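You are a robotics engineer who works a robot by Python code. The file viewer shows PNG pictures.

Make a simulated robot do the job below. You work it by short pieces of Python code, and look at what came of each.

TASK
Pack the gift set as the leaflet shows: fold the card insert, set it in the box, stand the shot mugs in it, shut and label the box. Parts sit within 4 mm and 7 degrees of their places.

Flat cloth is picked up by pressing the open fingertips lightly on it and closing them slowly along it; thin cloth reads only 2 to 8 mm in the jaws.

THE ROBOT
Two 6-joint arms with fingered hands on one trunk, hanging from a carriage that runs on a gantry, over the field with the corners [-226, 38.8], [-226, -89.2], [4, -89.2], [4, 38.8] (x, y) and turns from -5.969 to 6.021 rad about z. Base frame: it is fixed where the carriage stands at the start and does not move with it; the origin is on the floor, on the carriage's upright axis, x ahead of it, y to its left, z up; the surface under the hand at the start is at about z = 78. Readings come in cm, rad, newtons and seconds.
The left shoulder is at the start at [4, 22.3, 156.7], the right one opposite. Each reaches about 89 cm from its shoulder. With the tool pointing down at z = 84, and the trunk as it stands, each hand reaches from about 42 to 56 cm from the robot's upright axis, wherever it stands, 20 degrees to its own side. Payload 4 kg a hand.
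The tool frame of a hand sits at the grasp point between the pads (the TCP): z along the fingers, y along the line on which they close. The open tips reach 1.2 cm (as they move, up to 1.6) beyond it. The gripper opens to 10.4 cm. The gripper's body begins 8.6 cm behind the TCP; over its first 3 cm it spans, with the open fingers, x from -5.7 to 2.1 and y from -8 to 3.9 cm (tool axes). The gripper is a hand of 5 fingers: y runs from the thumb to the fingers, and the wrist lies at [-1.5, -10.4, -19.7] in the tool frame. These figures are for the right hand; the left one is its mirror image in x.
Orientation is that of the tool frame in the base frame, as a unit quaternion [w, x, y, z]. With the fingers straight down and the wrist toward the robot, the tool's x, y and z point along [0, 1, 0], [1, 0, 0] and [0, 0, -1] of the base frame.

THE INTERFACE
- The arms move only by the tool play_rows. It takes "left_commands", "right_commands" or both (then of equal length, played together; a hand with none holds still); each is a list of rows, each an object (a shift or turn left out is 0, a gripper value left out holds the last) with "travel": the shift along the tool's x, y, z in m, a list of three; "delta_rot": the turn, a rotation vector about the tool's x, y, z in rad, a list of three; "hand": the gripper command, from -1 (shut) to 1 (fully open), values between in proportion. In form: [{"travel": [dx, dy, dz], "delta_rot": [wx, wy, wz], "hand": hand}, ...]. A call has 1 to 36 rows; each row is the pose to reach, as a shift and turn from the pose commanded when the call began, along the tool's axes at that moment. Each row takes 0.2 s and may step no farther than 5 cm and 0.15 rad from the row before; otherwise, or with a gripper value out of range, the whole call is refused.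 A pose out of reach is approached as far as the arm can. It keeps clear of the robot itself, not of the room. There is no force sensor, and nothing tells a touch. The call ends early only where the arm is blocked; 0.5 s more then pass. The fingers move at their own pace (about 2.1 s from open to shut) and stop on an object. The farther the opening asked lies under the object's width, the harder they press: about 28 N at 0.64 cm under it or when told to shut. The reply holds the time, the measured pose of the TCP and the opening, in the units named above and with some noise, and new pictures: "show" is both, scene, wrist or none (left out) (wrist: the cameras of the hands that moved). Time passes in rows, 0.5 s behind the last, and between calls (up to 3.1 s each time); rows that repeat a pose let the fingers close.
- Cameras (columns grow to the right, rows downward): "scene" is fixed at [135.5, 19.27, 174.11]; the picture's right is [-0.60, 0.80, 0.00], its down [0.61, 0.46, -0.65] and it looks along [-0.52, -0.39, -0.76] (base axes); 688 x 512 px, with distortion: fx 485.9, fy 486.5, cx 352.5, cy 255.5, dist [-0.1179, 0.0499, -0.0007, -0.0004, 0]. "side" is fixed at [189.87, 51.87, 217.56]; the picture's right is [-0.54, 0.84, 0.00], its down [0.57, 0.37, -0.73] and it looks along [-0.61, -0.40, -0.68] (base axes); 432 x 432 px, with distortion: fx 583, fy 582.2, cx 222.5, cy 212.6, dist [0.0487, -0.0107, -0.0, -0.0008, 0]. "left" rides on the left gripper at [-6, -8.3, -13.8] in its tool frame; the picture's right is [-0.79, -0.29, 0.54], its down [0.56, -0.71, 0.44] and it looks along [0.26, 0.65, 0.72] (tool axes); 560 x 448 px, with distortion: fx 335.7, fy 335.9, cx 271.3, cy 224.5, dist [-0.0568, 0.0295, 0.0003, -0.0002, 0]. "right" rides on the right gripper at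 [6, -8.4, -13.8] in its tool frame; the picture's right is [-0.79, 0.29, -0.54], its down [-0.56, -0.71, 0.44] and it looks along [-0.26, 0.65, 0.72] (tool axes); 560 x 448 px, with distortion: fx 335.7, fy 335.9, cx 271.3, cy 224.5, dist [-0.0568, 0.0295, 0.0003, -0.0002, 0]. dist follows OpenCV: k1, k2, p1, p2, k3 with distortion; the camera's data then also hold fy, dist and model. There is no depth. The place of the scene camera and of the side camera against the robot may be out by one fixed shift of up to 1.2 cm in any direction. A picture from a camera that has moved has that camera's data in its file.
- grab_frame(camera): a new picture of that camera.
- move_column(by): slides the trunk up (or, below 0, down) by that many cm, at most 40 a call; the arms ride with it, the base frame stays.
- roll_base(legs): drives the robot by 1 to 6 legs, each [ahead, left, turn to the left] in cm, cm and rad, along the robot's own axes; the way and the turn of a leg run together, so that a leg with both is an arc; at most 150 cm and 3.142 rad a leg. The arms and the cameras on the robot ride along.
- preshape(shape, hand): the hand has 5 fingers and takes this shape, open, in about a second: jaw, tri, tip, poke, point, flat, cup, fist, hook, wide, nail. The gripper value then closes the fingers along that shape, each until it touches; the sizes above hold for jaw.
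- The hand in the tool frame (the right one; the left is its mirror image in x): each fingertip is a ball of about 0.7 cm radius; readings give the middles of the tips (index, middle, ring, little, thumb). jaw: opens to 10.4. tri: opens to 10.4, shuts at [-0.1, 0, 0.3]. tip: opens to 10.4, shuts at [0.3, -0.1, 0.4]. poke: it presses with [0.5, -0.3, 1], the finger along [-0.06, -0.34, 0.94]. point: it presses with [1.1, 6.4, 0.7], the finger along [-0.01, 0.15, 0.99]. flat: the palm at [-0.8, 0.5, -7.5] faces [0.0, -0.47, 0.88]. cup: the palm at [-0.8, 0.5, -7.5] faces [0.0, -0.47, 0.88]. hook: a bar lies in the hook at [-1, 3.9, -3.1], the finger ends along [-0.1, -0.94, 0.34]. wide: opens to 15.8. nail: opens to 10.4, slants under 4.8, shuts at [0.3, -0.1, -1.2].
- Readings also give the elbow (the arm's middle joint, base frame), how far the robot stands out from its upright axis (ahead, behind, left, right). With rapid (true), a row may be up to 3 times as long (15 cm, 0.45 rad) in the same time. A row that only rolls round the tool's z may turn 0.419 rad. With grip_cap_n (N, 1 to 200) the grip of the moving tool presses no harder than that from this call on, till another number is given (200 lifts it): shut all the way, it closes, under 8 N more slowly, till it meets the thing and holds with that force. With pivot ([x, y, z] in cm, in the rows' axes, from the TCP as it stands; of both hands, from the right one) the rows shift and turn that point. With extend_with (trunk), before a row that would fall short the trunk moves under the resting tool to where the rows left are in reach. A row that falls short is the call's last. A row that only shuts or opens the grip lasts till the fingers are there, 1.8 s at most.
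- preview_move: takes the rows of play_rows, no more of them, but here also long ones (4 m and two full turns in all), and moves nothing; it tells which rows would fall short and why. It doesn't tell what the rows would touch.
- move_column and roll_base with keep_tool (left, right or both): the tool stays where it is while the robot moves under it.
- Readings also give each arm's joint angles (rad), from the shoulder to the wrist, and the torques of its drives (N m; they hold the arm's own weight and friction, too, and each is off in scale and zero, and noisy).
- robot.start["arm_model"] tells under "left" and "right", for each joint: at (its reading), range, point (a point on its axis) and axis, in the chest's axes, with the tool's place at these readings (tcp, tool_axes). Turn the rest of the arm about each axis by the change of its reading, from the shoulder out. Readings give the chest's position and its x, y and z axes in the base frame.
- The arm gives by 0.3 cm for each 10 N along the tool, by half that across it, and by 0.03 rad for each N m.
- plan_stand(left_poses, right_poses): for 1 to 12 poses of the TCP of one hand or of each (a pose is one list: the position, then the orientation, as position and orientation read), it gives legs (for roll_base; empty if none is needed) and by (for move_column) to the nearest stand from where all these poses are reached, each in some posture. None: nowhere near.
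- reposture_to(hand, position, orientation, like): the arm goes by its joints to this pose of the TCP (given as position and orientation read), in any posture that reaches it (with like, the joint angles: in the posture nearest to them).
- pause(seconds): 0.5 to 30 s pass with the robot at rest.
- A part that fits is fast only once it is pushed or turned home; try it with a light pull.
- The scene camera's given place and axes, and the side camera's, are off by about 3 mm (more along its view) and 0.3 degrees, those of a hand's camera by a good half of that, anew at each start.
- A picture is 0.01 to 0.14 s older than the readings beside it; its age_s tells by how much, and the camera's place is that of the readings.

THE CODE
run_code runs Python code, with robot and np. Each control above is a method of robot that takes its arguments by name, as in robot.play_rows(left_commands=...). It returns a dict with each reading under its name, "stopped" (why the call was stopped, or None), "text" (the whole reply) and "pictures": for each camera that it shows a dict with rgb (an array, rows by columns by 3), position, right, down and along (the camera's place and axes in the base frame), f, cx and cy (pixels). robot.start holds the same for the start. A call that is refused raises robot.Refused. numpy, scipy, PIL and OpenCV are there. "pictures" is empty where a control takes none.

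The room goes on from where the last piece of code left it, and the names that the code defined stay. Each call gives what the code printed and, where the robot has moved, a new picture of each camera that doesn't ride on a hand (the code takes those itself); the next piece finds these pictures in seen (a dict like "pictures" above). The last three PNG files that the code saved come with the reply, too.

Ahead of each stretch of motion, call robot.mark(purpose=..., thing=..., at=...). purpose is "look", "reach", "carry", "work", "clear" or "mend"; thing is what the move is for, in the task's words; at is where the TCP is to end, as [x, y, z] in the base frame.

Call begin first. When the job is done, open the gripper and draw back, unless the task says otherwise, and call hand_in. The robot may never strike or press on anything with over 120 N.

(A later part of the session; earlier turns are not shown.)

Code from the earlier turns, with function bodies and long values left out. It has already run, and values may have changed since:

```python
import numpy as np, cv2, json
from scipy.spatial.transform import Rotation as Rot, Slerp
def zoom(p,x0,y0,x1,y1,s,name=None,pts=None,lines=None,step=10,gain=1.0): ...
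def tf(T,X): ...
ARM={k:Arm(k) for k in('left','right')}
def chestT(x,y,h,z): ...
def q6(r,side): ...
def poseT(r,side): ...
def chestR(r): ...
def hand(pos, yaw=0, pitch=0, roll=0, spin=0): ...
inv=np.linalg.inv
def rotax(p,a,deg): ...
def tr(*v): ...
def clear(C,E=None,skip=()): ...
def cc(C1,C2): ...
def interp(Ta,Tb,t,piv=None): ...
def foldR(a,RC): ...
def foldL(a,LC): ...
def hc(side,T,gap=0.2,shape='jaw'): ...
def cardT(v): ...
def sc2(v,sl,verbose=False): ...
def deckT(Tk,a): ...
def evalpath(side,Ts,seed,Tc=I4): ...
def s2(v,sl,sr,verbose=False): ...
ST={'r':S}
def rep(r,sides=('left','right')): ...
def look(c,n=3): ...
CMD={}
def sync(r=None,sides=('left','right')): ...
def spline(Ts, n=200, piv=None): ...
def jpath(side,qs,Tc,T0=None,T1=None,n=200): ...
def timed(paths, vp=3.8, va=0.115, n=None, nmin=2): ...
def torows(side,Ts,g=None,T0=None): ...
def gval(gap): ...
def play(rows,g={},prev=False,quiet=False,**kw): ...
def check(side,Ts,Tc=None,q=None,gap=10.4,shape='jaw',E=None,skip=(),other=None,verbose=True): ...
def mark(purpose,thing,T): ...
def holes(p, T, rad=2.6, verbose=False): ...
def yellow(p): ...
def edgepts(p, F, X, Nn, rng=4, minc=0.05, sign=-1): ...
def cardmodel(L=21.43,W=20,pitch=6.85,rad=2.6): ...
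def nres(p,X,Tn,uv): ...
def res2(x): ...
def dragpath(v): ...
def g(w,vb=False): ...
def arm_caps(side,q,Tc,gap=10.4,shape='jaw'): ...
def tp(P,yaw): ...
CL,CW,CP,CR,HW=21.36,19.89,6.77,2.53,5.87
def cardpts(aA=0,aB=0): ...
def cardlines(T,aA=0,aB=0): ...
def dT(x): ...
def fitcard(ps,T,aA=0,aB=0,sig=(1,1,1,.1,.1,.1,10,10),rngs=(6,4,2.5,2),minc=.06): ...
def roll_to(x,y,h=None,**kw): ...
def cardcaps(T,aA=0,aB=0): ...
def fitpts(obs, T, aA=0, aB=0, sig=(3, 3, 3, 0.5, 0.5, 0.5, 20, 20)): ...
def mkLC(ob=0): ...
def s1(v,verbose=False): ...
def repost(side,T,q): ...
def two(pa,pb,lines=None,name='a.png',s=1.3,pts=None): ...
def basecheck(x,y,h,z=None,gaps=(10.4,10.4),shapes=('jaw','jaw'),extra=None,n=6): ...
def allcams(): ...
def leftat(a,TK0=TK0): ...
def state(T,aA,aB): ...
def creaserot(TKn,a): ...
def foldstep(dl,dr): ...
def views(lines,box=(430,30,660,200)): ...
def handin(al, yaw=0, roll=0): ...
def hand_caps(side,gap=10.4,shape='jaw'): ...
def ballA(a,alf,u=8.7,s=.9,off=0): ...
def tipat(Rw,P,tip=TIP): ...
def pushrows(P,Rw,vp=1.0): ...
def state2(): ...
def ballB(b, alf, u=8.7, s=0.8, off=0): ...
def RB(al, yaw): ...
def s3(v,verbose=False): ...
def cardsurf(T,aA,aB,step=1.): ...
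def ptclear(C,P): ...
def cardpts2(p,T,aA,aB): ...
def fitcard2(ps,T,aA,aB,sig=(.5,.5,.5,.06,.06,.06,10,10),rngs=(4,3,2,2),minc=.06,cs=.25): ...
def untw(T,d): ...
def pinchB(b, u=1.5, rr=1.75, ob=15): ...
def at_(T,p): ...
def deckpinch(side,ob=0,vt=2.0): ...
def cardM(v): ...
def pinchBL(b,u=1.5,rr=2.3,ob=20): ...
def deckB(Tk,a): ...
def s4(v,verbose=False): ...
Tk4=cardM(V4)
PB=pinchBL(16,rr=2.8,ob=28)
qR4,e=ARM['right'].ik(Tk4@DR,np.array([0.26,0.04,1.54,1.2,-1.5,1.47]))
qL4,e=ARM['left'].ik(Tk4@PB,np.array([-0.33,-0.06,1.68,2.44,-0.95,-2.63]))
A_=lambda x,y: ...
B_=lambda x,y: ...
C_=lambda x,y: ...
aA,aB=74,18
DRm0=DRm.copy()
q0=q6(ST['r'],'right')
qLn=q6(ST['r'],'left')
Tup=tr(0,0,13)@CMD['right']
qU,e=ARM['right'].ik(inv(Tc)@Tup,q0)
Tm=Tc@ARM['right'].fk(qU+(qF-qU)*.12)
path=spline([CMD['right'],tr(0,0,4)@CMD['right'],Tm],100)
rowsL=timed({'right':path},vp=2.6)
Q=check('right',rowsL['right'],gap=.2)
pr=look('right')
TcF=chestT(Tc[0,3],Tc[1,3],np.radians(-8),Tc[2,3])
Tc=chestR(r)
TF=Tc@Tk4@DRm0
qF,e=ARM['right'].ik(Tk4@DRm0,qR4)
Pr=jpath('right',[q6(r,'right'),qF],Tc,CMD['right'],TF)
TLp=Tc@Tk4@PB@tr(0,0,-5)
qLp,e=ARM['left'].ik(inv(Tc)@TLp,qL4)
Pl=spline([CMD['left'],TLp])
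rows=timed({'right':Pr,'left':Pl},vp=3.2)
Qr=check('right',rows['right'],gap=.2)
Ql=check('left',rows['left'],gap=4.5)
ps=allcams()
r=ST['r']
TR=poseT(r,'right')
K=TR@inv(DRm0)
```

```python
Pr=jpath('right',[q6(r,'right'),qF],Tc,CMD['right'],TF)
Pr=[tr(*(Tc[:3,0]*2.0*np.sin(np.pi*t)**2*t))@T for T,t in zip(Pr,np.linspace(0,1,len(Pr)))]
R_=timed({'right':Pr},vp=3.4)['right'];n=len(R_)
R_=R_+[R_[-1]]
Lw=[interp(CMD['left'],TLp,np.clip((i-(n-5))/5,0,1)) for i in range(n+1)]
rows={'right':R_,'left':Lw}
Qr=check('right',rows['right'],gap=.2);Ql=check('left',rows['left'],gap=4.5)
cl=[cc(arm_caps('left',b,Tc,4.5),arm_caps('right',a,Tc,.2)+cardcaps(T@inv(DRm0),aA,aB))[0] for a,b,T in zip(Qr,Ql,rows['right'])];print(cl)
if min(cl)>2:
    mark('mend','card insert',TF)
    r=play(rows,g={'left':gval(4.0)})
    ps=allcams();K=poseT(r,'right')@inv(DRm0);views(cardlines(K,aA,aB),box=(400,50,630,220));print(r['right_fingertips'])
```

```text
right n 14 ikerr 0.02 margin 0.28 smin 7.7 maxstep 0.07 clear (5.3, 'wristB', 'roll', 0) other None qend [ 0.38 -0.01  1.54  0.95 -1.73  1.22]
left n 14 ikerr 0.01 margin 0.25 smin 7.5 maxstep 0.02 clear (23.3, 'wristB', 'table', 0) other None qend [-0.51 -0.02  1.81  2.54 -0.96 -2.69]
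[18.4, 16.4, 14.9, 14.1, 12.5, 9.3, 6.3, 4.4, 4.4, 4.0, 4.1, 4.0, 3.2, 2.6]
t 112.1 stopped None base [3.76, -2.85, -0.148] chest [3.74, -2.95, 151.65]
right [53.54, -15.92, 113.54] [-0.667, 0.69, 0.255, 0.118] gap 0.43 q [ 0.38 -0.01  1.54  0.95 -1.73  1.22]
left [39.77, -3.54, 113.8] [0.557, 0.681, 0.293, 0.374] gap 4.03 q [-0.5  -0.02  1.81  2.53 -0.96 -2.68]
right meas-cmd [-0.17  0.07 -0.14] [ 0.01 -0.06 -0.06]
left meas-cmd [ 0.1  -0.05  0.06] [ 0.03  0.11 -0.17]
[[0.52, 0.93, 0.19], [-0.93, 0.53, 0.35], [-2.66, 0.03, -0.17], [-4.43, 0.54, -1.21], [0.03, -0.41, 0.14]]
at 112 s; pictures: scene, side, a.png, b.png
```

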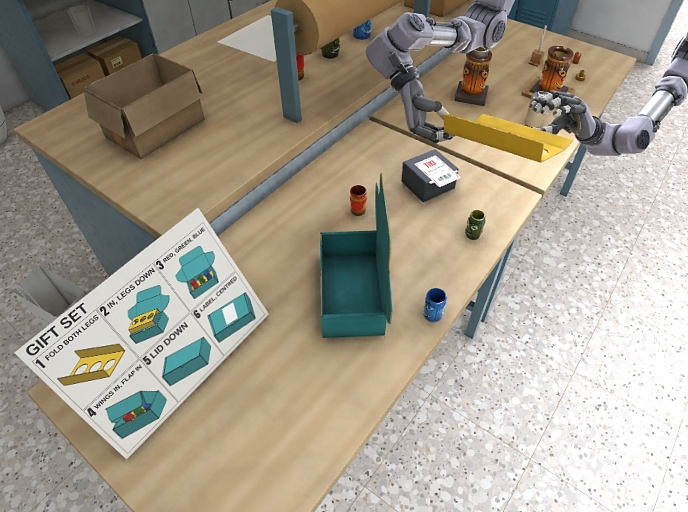

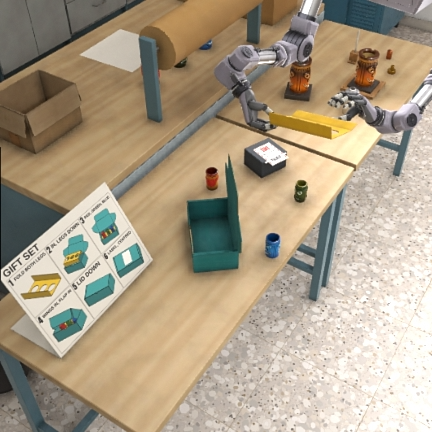

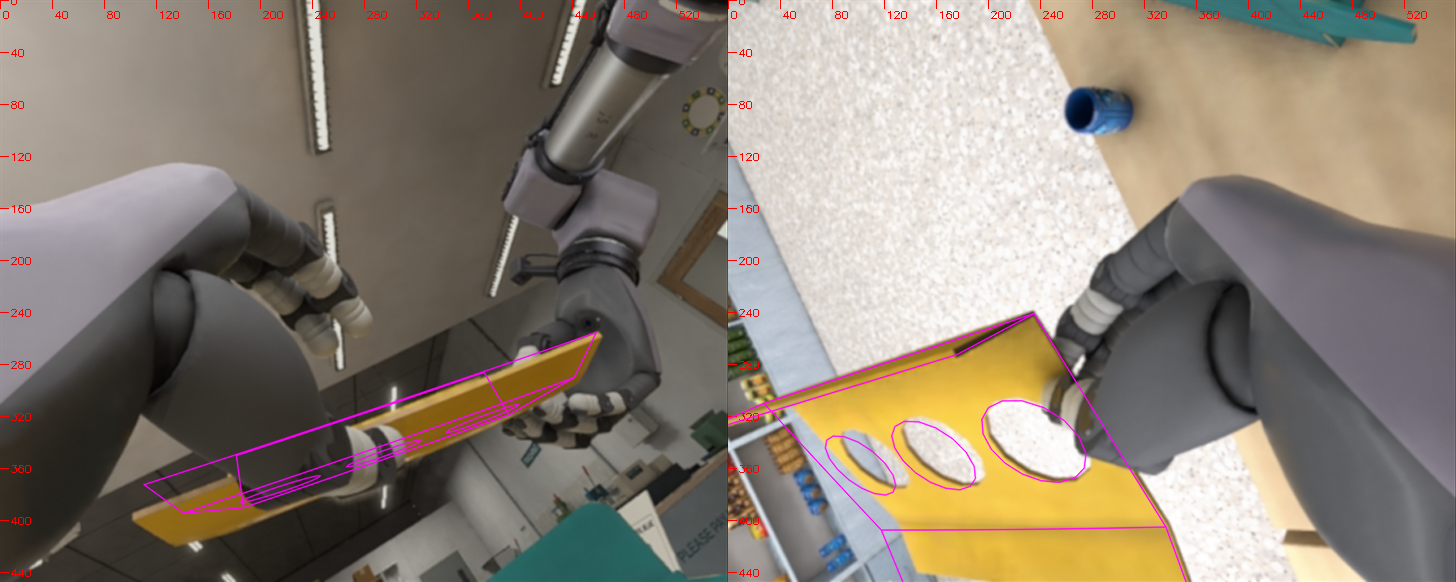

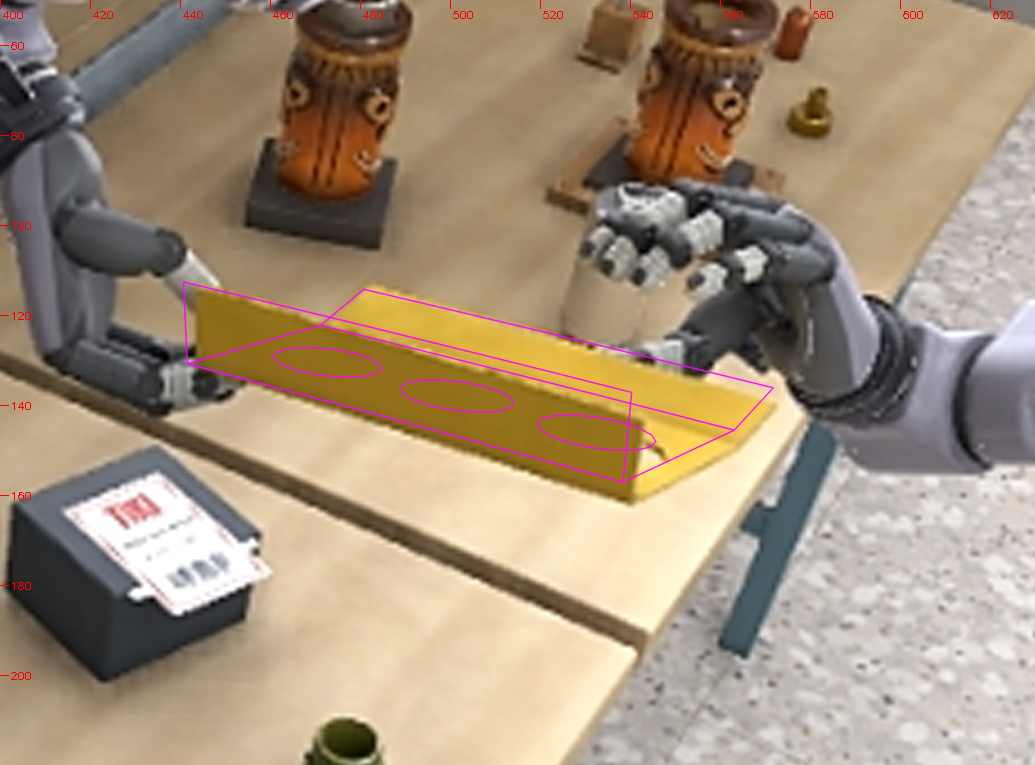

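```python
zoom(ps[3],80,230,520,440,2.6,'a.png',step=20)
zoom(ps[2],0,220,380,448,3,'c.png',step=20)
zoom(ps[0],430,100,590,175,7,'b.png',step=10)
```

```text
at 112 s; pictures: a.png, c.png, b.png
```

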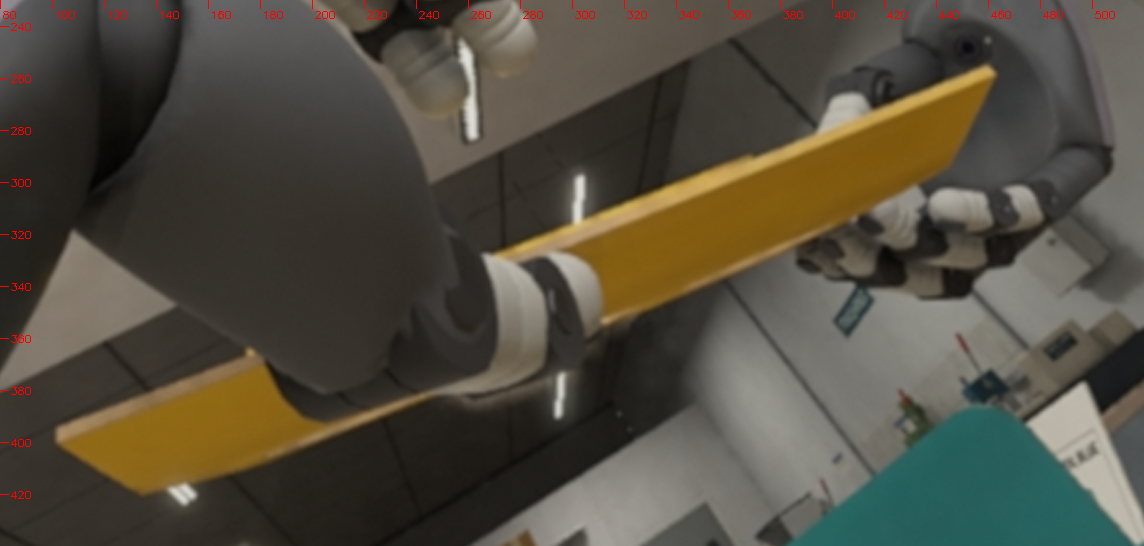

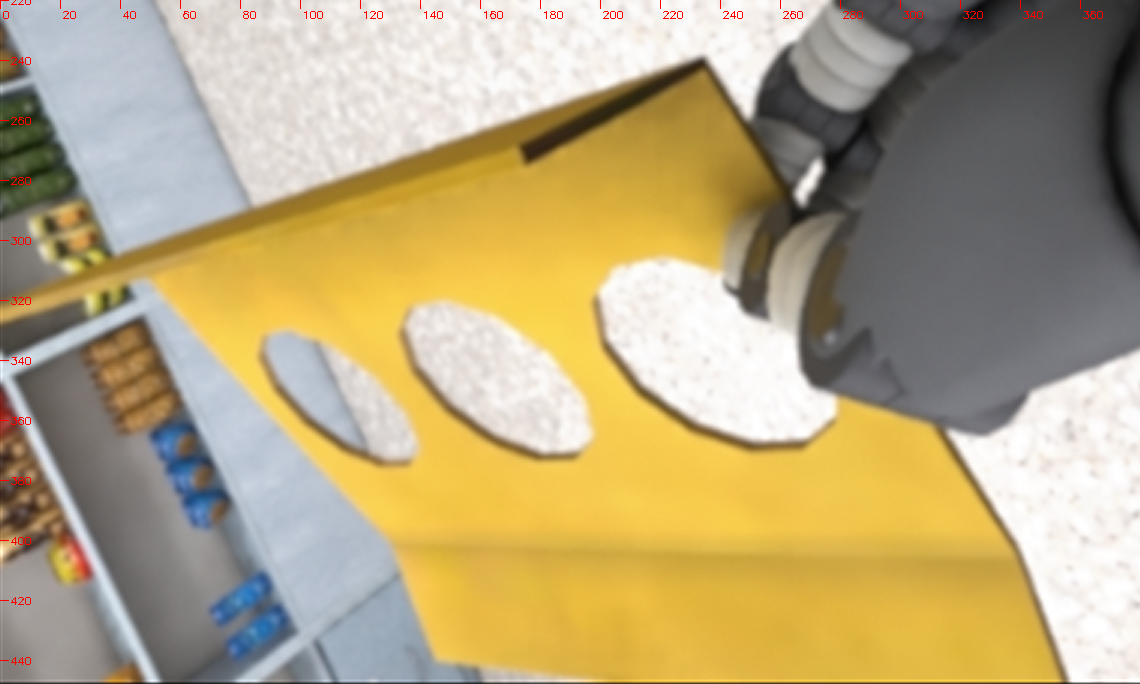

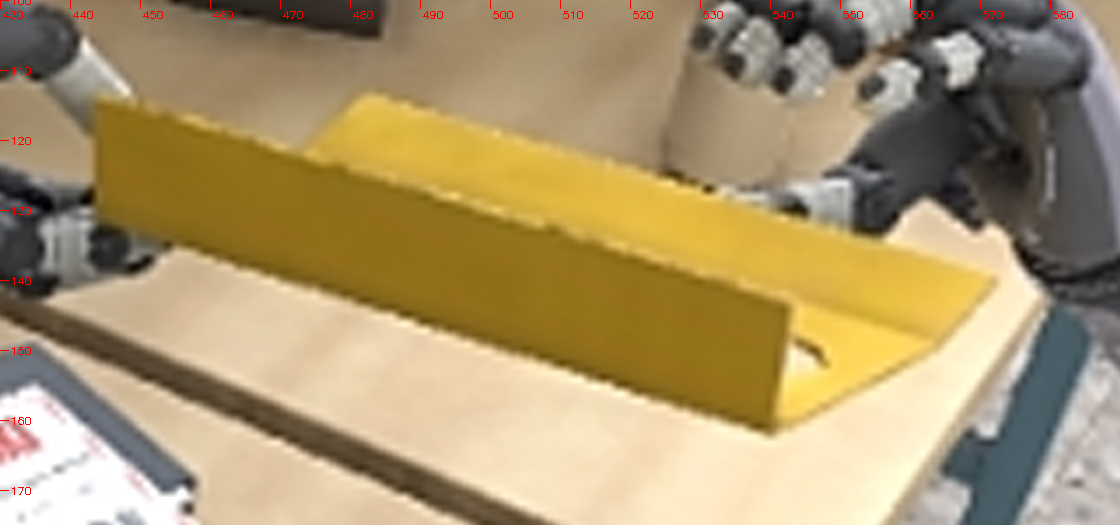

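```python
A_=lambda x,y:np.array([x/3,220+y/3]);B_=lambda x,y:np.array([430+x/7,100+y/7]);C_=lambda x,y:np.array([80+x/2.6,230+y/2.6])
obs=[(ps[2],('c',1,1),A_(705,62)),(ps[2],('e',1,1),A_(523,155)),(ps[2],('c',1,-1),A_(1020,555)),(ps[2],('c',-1,-1),A_(392,545)),(ps[2],('e',-1,-1),A_(437,660)),(ps[2],('h',-1),A_(338,397)),(ps[2],('h',0),A_(496,379)),
(ps[0],('c',1,1),B_(97,222)),(ps[0],('e',1,1),B_(97,97)),(ps[0],('e',-1,1),B_(790,303)),(ps[0],('c',-1,1),B_(775,432)),(ps[0],('c',-1,-1),B_(940,345)),(ps[0],('e',-1,-1),B_(998,279)),(ps[0],('e',1,-1),B_(366,93)),
(ps[3],('e',1,-1),C_(992,70)),(ps[3],('c',1,-1),C_(952,162)),(ps[3],('e',-1,-1),C_(57,434)),(ps[3],('c',-1,-1),C_(142,488))]
K,aA,aB=fitpts(obs,K,74,18)
r=ST['r'];TR=poseT(r,'right');DRm=inv(K)@TR
print(np.round(DRm,2));print(np.round(tf(DRm,r['right_fingertips']),2))
print('vs plan',np.round(inv(Tc@Tk4)@K,2))
views(cardlines(K,aA,aB),box=(400,50,630,220))
for rr,ob in((2.8,28),(2.4,28),(2.4,20),(2.2,15),(2.2,10)):
    PB=pinchBL(aB,rr=rr,ob=ob);q,e=ARM['left'].ik(inv(Tc)@K@PB,qL4)
    tp=tf(inv(rotax([0,-HW,0],[1,0,0],-aB))@PB,[[-.6,.55,.4],[1,.55,.4],[2.6,.6,0],[4.5,.9,-1.2],[0,-.7,.25]])
    print(rr,ob,np.round(q,2),round(ARM['left'].margin(q),2),'r of tips',np.round(-tp[:,1]-HW,2))
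```

```text
pts res [ 0.7  3.8 -0.2  0.3 -3.3 -0.2 -0.4 -0.5  0.4  0.3  1.5  1.7  0.5  1.9  0.   1.2 -0.5  1.5  0.2  1.7 -0.2  2.1 -0.4  1.5 -0.1  1.3 -0.3  1.9 -0.8
  0.9 -3.1  1.1  1.8 -0.5  1.8 -0.9] legs [72.04 17.79]
[[-0.34  0.08 -0.94 10.46]
 [ 0.91  0.26 -0.31  2.7 ]
 [ 0.22 -0.96 -0.16  0.39]
 [ 0.    0.    0.    1.  ]]
[[10.18  3.35 -0.43]
 [10.5   1.87 -0.38]
 [11.54  0.33 -0.2 ]
 [13.16 -0.83 -0.91]
 [10.29  2.57  0.76]]
vs plan [[ 1.   -0.02 -0.04 -0.31]
 [ 0.02  1.    0.01 -0.76]
 [ 0.04 -0.01  1.   -0.9 ]
 [ 0.    0.    0.    1.  ]]
2.8 28 [-0.4  -0.09  1.7   2.51 -0.94 -2.66] 0.31 r of tips [2.73 1.98 1.58 1.75 2.58]
2.4 28 [-0.39 -0.09  1.69  2.51 -0.93 -2.66] 0.32 r of tips [2.33 1.58 1.18 1.35 2.18]
2.4 20 [-0.41 -0.14  1.66  2.6  -0.94 -2.85] 0.15 r of tips [2.23 1.68 1.51 1.99 2.17]
2.2 15 [-0.41 -0.18  1.62  2.66 -0.96 -2.97] 0.03 r of tips [1.97 1.55 1.53 2.19 1.96]
2.2 10 [-0.41 -0.21  1.59  2.71 -0.99 -3.  ] 0.0 r of tips [1.91 1.63 1.75 2.6  1.95]
at 112 s; pictures: a.png, b.png
```

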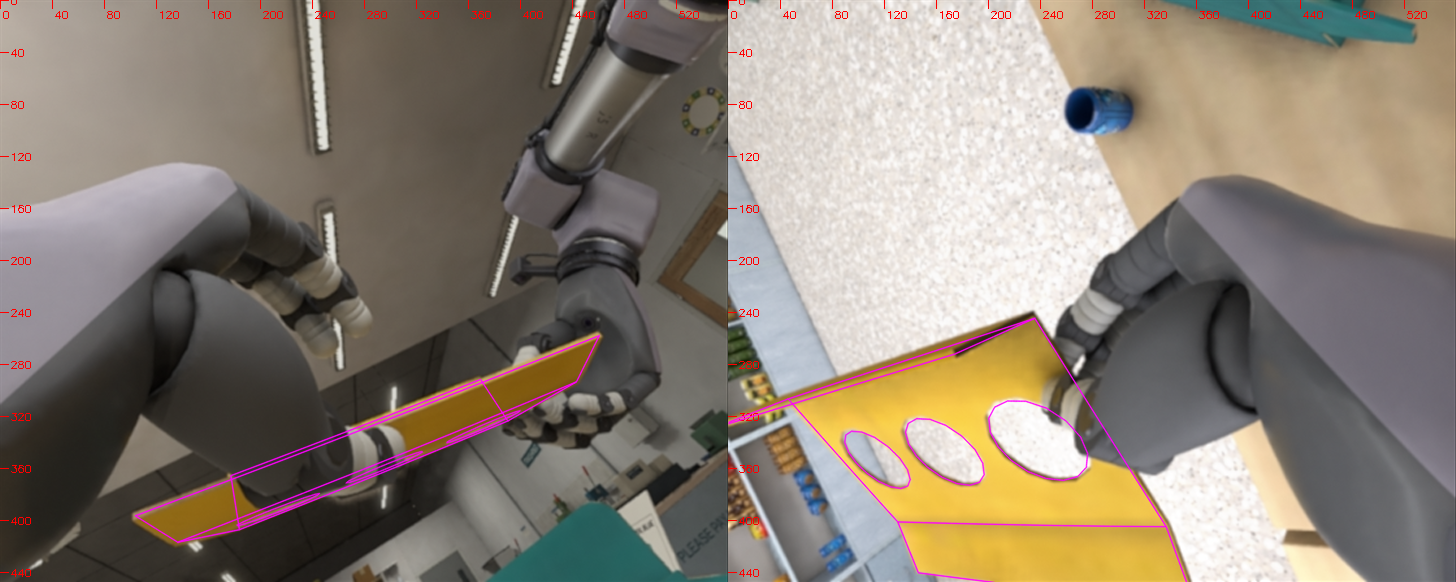

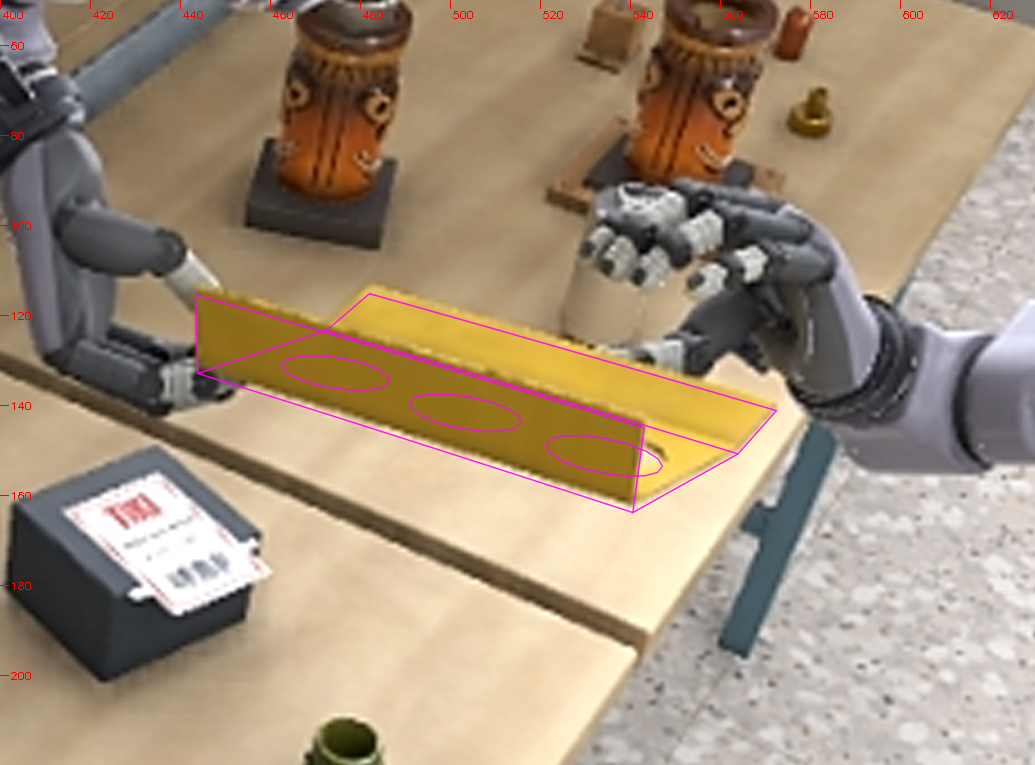

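```python
obsL=[o for o in obs if o[0] is ps[3]]+[(ps[3],('e',1,1),C_(752,160)),(ps[3],('e',-1,1),C_(248,354))]
KLf,a1,b1=fitpts(obsL,K,aA,aB,sig=(.3,.3,.3,.02,.02,.02,1,1))
print(np.round(inv(K)@KLf,2))
for ro in(0,5,9):
    PB=pinchBL(aB,rr=2.7,ob=28)@rotax([0,0,0],[0,0,1],ro);TLg=KLf@PB;q,e=ARM['left'].ik(inv(Tc)@TLg,qL4)
    print(ro,np.round(q,2),round(ARM['left'].margin(q),2),np.round(inv(CMD['left'])@TLg,2)[:3,3],np.degrees(Rot.from_matrix((inv(CMD['left'])@TLg)[:3,:3]).as_rotvec()))
print(np.round(inv(CMD['left'])@poseT(r,'left'),2)[:3,3])
```

```text
pts res [ 0.7 -0.3 -2.   0.5 -0.2 -0.1  0.3  0.1 -0.1 -0.   0.4 -0. ] legs [72.12 17.92]
[[ 1.   -0.01 -0.   -0.03]
 [ 0.01  1.    0.   -0.22]
 [ 0.   -0.    1.   -0.03]
 [ 0.    0.    0.    1.  ]]
0 [-0.4  -0.09  1.69  2.51 -0.94 -2.67] 0.31 [-0.13 -0.9   4.4 ] [ 0.86  0.58 -3.7 ]
5 [-0.39 -0.07  1.72  2.46 -0.94 -2.69] 0.31 [-0.13 -0.9   4.4 ] [0.88 0.54 1.3 ]
9 [-0.39 -0.06  1.73  2.42 -0.94 -2.7 ] 0.3 [-0.13 -0.9   4.4 ] [0.9  0.51 5.3 ]
[0.02 0.06 0.1 ]
at 112 s; pictures: none, as the robot has not moved
```

```python
PB=pinchBL(aB,rr=2.7,ob=28)@rotax([0,0,0],[0,0,1],7);TLg=KLf@PB
mark('reach','card insert',TLg)
P=[TLg@tr(0,0,-z) for z in(3.4,2.0,.8,.1,0,0)];P[0]=interp(CMD['left']@tr(0,0,1),P[0],.7)
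r=play({'left':P},g={'left':[gval(4),gval(3.6),gval(3),gval(2.2),gval(1.3),-1]},grip_cap_n=200)
print(r['left_fingertips'],r['right_fingertips'])
ps=allcams();views(cardlines(KLf,aA,aB),box=(400,50,630,220))
```

```text
t 115.1 stopped None base [3.76, -2.85, -0.148] chest [3.74, -2.95, 151.65]
left [43.17, -5.73, 112.49] [0.539, 0.691, 0.278, 0.393] gap 0.18 q [-0.4  -0.07  1.73  2.44 -0.94 -2.69]
left meas-cmd [-0.13  0.04  0.08] [ 0.12 -0.14 -0.05]
[[-0.6, 0.25, 0.4], [0.96, 0.3, 0.33], [2.62, 0.04, -0.06], [4.33, 0.27, -1.12], [0.01, -0.93, 0.18]] [[0.65, 0.77, 0.31], [-0.93, 0.53, 0.35], [-2.68, 0.11, -0.12], [-4.43, 0.54, -1.21], [-0.01, -0.45, 0.09]]
at 115 s; pictures: scene, side, a.png, b.png
```

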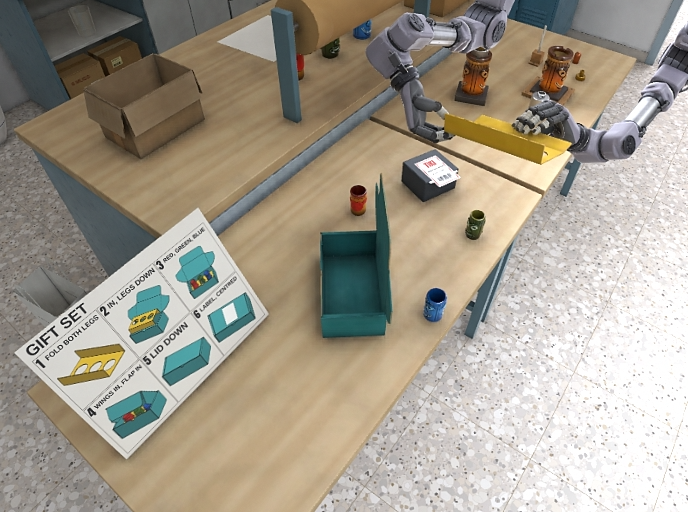

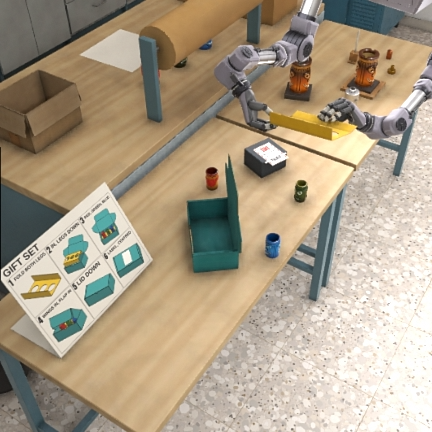

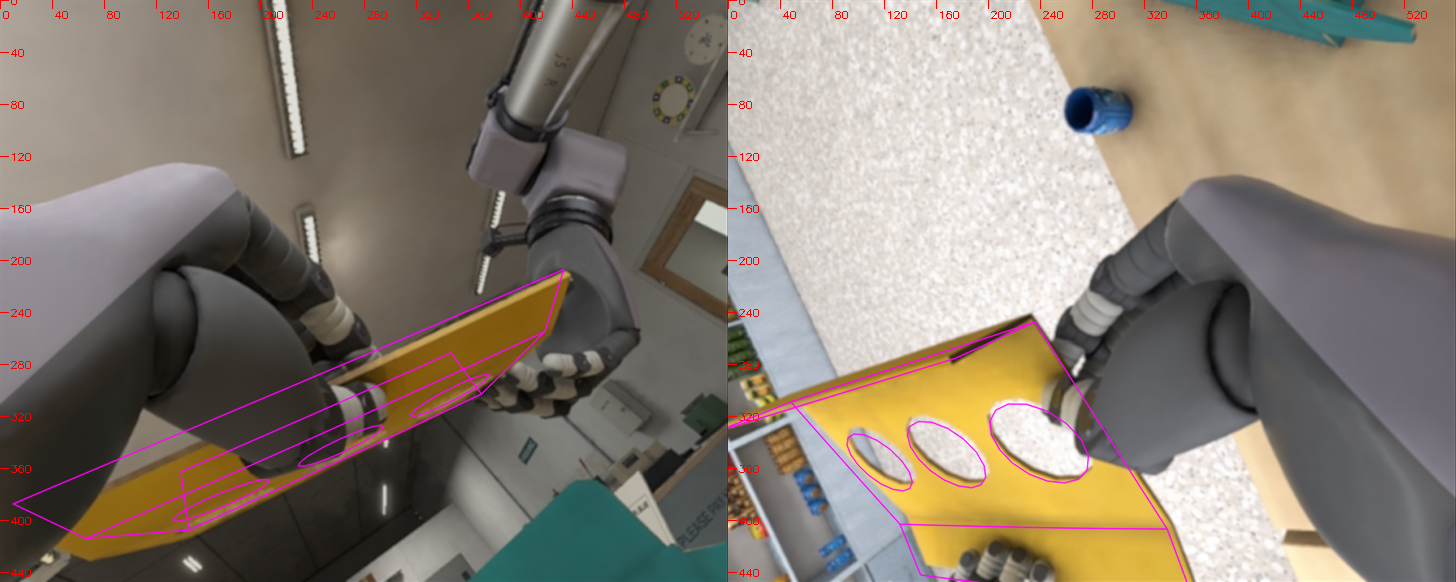

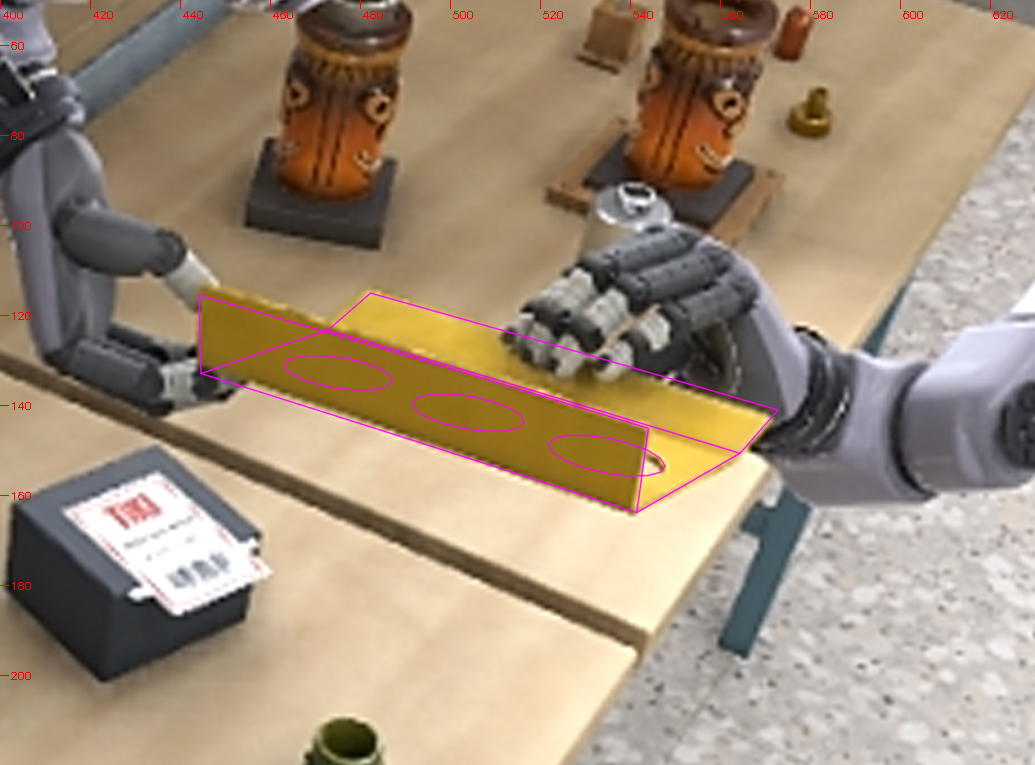

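```python
DR2=hand([9.4,2.7,0],yaw=180,pitch=90,spin=180)@rotax([0,0,0],[0,0,1],-9)
TRg=K@DR2
print(np.round(inv(CMD['right'])@TRg,2)[:3,3],np.degrees(Rot.from_matrix((inv(CMD['right'])@TRg)[:3,:3]).as_rotvec()))
P=[CMD['right']]*2+[interp(CMD['right'],TRg,t) for t in(.1,.35,.65,.9,1)]
check('right',P,gap=4.5)
mark('mend','card insert',TRg)
r=play({'right':P},g={'right':[gval(2),gval(3.5),gval(4.5),gval(4.5),gval(4.5),gval(4.5),gval(4.5)]})
print(r['left_fingertips'],r['right_fingertips'])
ps=allcams();views(cardlines(K,aA,aB),box=(400,50,630,220))
```

```text
[0.09 0.33 1.16] [ 5.44 19.89  5.17]
right n 7 ikerr 0.01 margin 0.28 smin 9.4 maxstep 0.07 clear (9.9, 'f0', 'flap', 0) other None qend [ 0.23  0.01  1.61  1.11 -1.5   1.44]
t 118.2 stopped None base [3.76, -2.85, -0.148] chest [3.75, -2.95, 151.66]
right [53.73, -14.96, 113.39] [0.737, -0.637, -0.111, -0.195] gap 4.42 q [ 0.24  0.01  1.61  1.12 -1.5   1.44]
right meas-cmd [-0.01 -0.14  0.04] [ 0.05 -0.29 -0.15]
[[-0.6, 0.25, 0.4], [0.98, 0.12, 0.34], [2.6, -0.04, -0.01], [4.32, 0.12, -1.14], [0.01, -0.93, 0.18]] [[0.75, 2.98, 0.37], [-0.97, 2.91, 0.38], [-2.83, 3.02, 0.01], [-5.02, 3.02, -1.22], [-0.06, -3.17, 0.24]]
at 118 s; pictures: scene, side, a.png, b.png
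```

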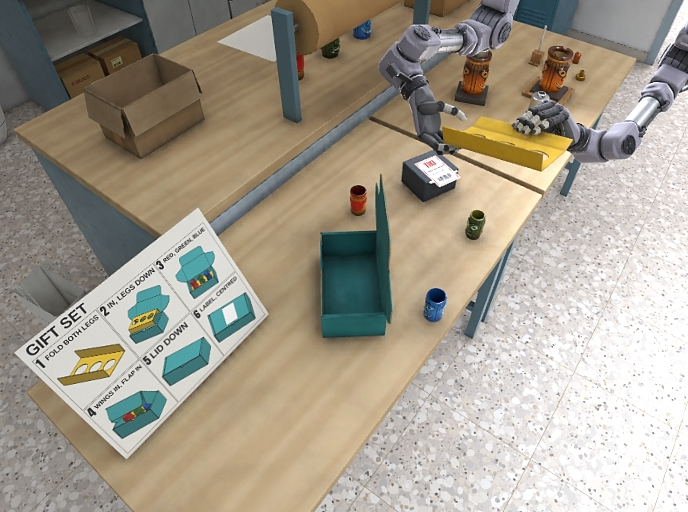

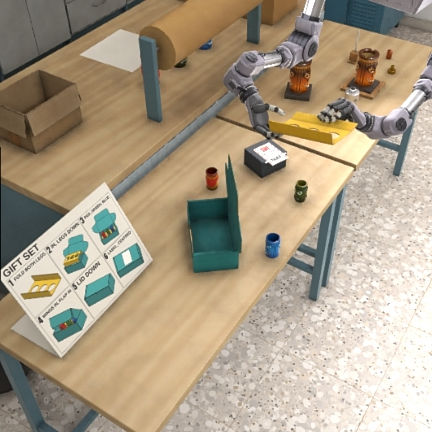

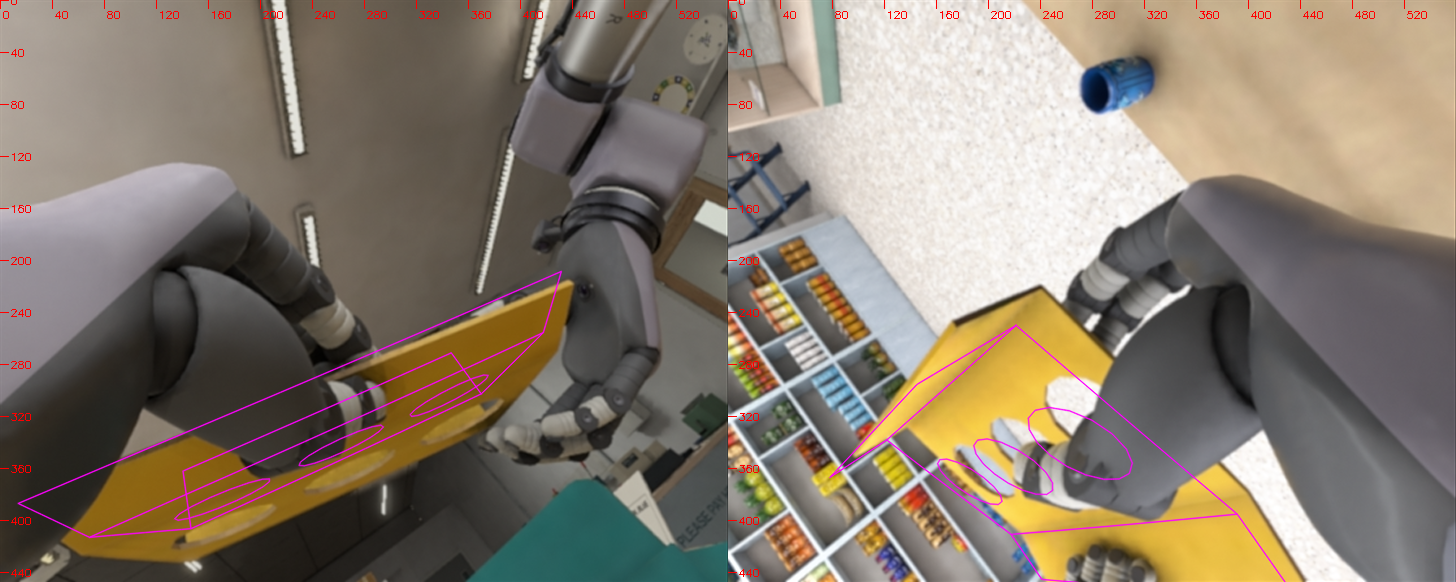

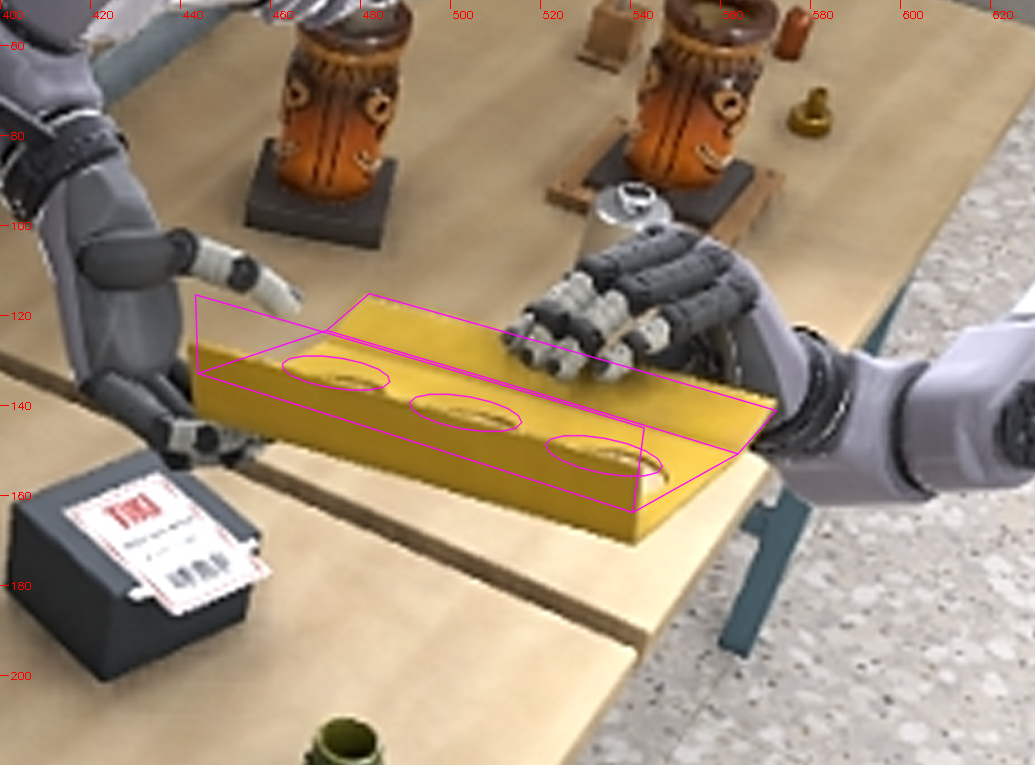

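```python
zoom(ps[3],20,200,500,448,2.4,'a.png',step=20)
zoom(ps[2],60,200,440,448,3,'c.png',step=20)
zoom(ps[0],430,105,590,180,7,'b.png',step=10)
```

```text
at 118 s; pictures: a.png, c.png, b.png
```

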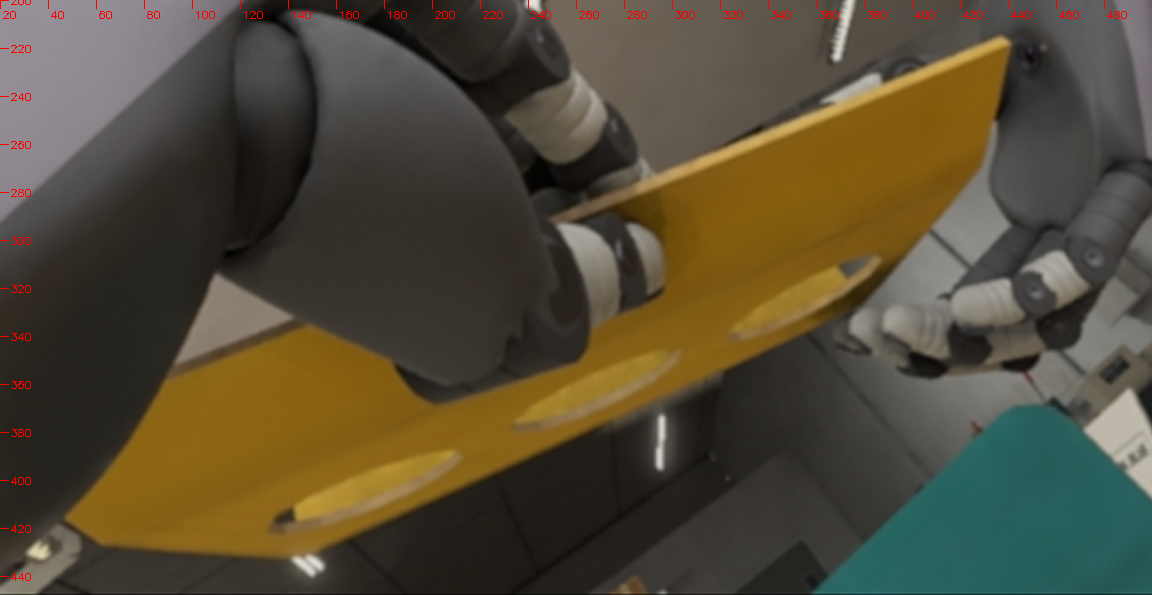

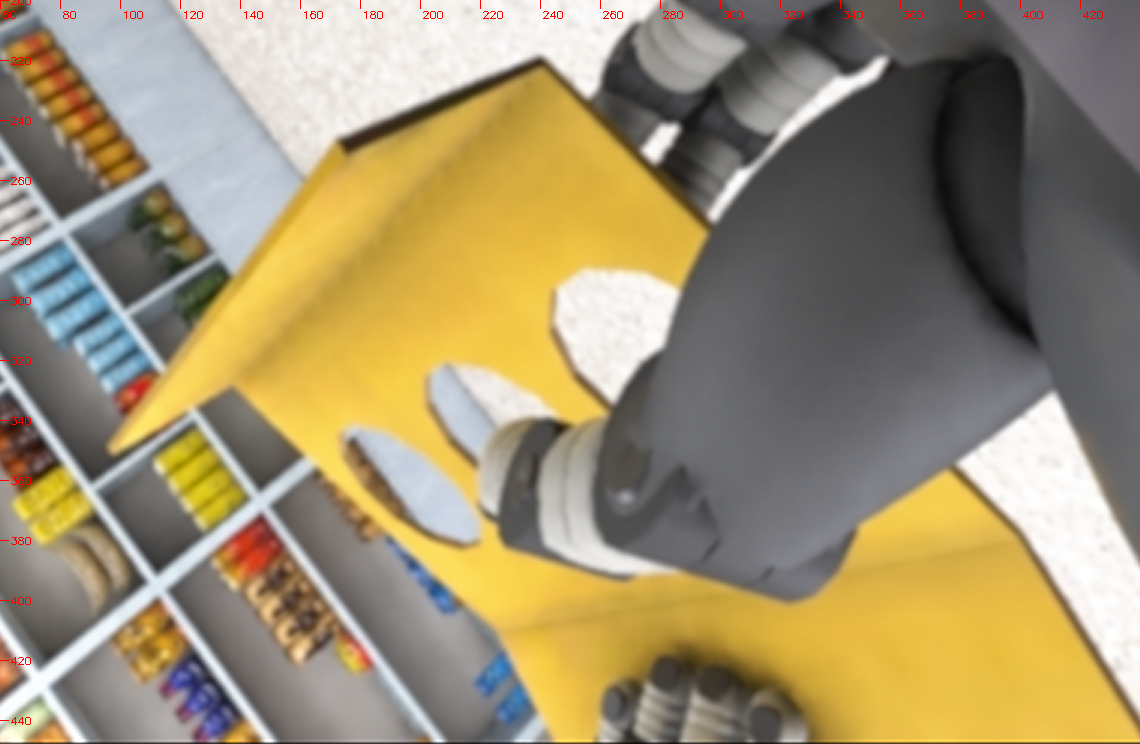

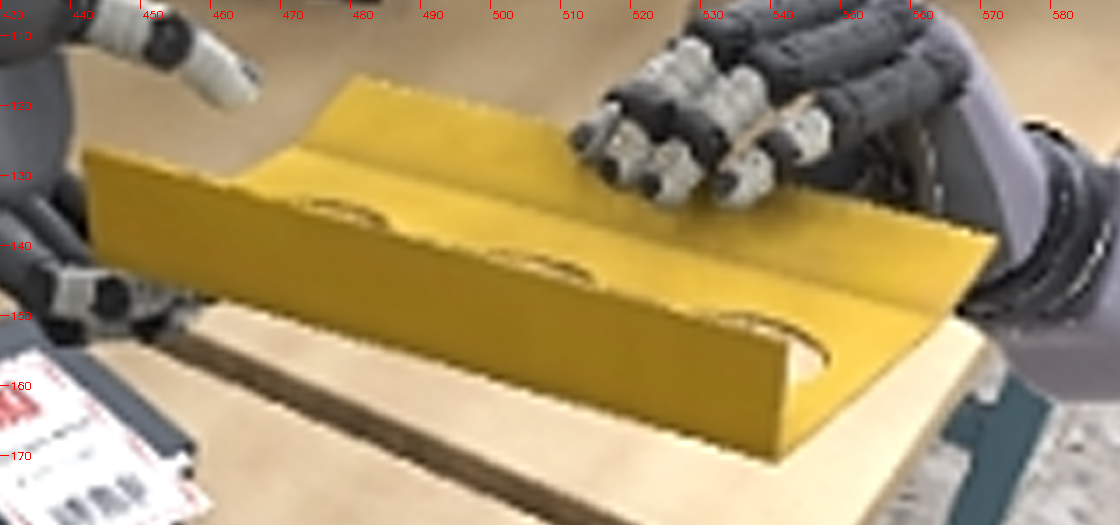

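```python
A_=lambda x,y:np.array([60+x/3,200+y/3]);B_=lambda x,y:np.array([430+x/7,105+y/7]);C_=lambda x,y:np.array([20+x/2.4,200+y/2.4])
oR=[(ps[2],('c',1,1),A_(540,62)),(ps[2],('e',1,1),A_(340,146)),(ps[2],('e',-1,1),A_(108,450)),(ps[2],('c',-1,1),A_(232,386)),(ps[2],('c',1,-1),A_(1024,533)),(ps[2],('c',-1,-1),A_(497,630)),(ps[2],('h',-1),A_(410,486))]
oS=[(ps[0],('c',1,1),B_(95,262)),(ps[0],('e',1,1),B_(83,148)),(ps[0],('e',-1,1),B_(788,340)),(ps[0],('c',-1,1),B_(778,462)),(ps[0],('c',-1,-1),B_(952,312)),(ps[0],('e',-1,-1),B_(998,238)),(ps[0],('e',1,-1),B_(355,76)),(ps[0],('c',1,-1),B_(297,146))]
oL=[(ps[3],('e',1,-1),C_(1006,40)),(ps[3],('c',1,-1),C_(982,160)),(ps[3],('c',-1,-1),C_(103,542)),(ps[3],('c',-1,1),C_(310,556)),(ps[3],('h',0),C_(597,390)),(ps[3],('h',1),C_(805,297)),(ps[3],('h',-1),C_(365,492))]
K2,aA,aB=fitpts(oR+oS+oL,K,73,18)
KRf,_,_=fitpts(oR,K2,aA,aB,sig=(.4,.4,.4,.03,.03,.03,2,2));KLf2,_,_=fitpts(oL,K2,aA,aB,sig=(.4,.4,.4,.03,.03,.03,2,2))
r=ST['r'];TR=poseT(r,'right');TL=poseT(r,'left')
print('rot from before',np.degrees(Rot.from_matrix((inv(K)@K2)[:3,:3]).as_rotvec()),(inv(K)@K2)[:3,3])
for Kx in(K2,KRf):
    print(np.round(inv(Kx)@TR,2));print(np.round(tf(inv(Kx)@TR,r['right_fingertips']),2))
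for Kx in(K2,KLf2):
    tp=tf(inv(Kx@rotax([0,-HW,0],[1,0,0],-aB))@TL,r['left_fingertips']);tp[:,1]=-tp[:,1]-HW;print(np.round(tp,2))
```

```text
pts res [ 2.6  4.6 -0.1  0.7  0.6 -0.6  1.9 -0.  -5.3 -0.4 -0.2 -0.9  1.   0.6  0.3  1.1 -0.2  1.8 -0.4  1.8  0.1  1.1 -1.9  3.  -0.3  1.5 -0.2  1.5 -0.8
  2.  -0.3 -0.3 -0.5  3.   1.  -1.  -3.8 -0.9 -0.  -0.7 -0.9  0.1  1.4 -2.1] legs [69.94 20.3 ]
pts res [ 2.6  0.2 -0.6 -0.1 -0.6  0.8  0.7 -0.7 -0.6 -0.2 -0.1 -0.3  0.5  0.5] legs [72.4 20.3]
pts res [ 0.1 -0.9 -0.6  1.6 -0.2  0.3 -0.6 -0.   0.1  0.1  0.1  0.1  1.9 -0.9] legs [69.94 17.64]
rot from before [-5.76  1.31  1.65] [-0.13 -0.39 -1.39]
[[ 0.03  0.03 -1.    9.7 ]
 [ 0.97  0.26  0.03  2.66]
 [ 0.26 -0.97 -0.02  1.97]
 [ 0.    0.    0.    1.  ]]
[[ 9.43  4.17 -0.72]
 [ 9.38  2.49 -1.1 ]
 [ 9.7   0.71 -1.68]
 [10.87 -1.44 -2.23]
 [ 9.37  1.79  5.01]]
[[ 0.03  0.03 -1.    9.21]
 [ 0.97  0.26  0.03  2.51]
 [ 0.26 -0.97 -0.02  1.74]
 [ 0.    0.    0.    1.  ]]
[[ 8.94  4.02 -0.94]
 [ 8.88  2.34 -1.32]
 [ 9.21  0.56 -1.91]
 [10.38 -1.59 -2.45]
 [ 8.88  1.64  4.78]]
[[ 2.07  3.07  0.63]
 [ 0.66  2.35  0.77]
 [-0.93  1.86  0.86]
 [-2.96  2.05  1.18]
 [ 1.32  2.73 -0.44]]
[[ 2.31  2.95  0.64]
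 [ 0.89  2.27  0.78]
 [-0.71  1.82  0.85]
 [-2.74  2.06  1.14]
 [ 1.57  2.62 -0.44]]
at 118 s; pictures: none, as the robot has not moved
```

```python
T1=CMD['right']@tr(.25,0.2,0)
mark('mend','card insert',T1)
r=play({'right':[T1,T1,T1,T1]},g={'right':[gval(3.4),gval(2.4),gval(1.4),-1]},grip_cap_n=200)
print(r['left_fingertips'],r['right_fingertips'])
ps=allcams()
Kg=K2@rotax([0,-HW-2.3,0],[1,0,0],8)
two(ps[3],ps[2],cardlines(Kg,aA,aB))
zoom(ps[2],60,200,440,448,3,'c.png',step=20)
zoom(ps[0],430,100,590,175,7,'b.png',step=10)
```

```text
t 120.2 stopped None base [3.76, -2.85, -0.148] chest [3.74, -2.95, 151.65]
right [54.12, -15.01, 113.15] [0.737, -0.639, -0.11, -0.193] gap 1.03 q [ 0.24  0.01  1.59  1.11 -1.5   1.44]
right meas-cmd [ 0.07 -0.17 -0.12] [-0.12 -0.01 -0.08]
[[-0.64, 0.15, 0.42], [0.98, 0.12, 0.34], [2.6, -0.03, -0.06], [4.32, 0.12, -1.14], [0.01, -0.93, 0.18]] [[0.68, 1.04, 0.26], [-0.96, 1.02, 0.17], [-2.65, 0.85, -0.01], [-4.56, 0.92, -1.18], [0.12, -0.02, -0.29]]
at 120 s; pictures: scene, side, a.png, c.png, b.png
```

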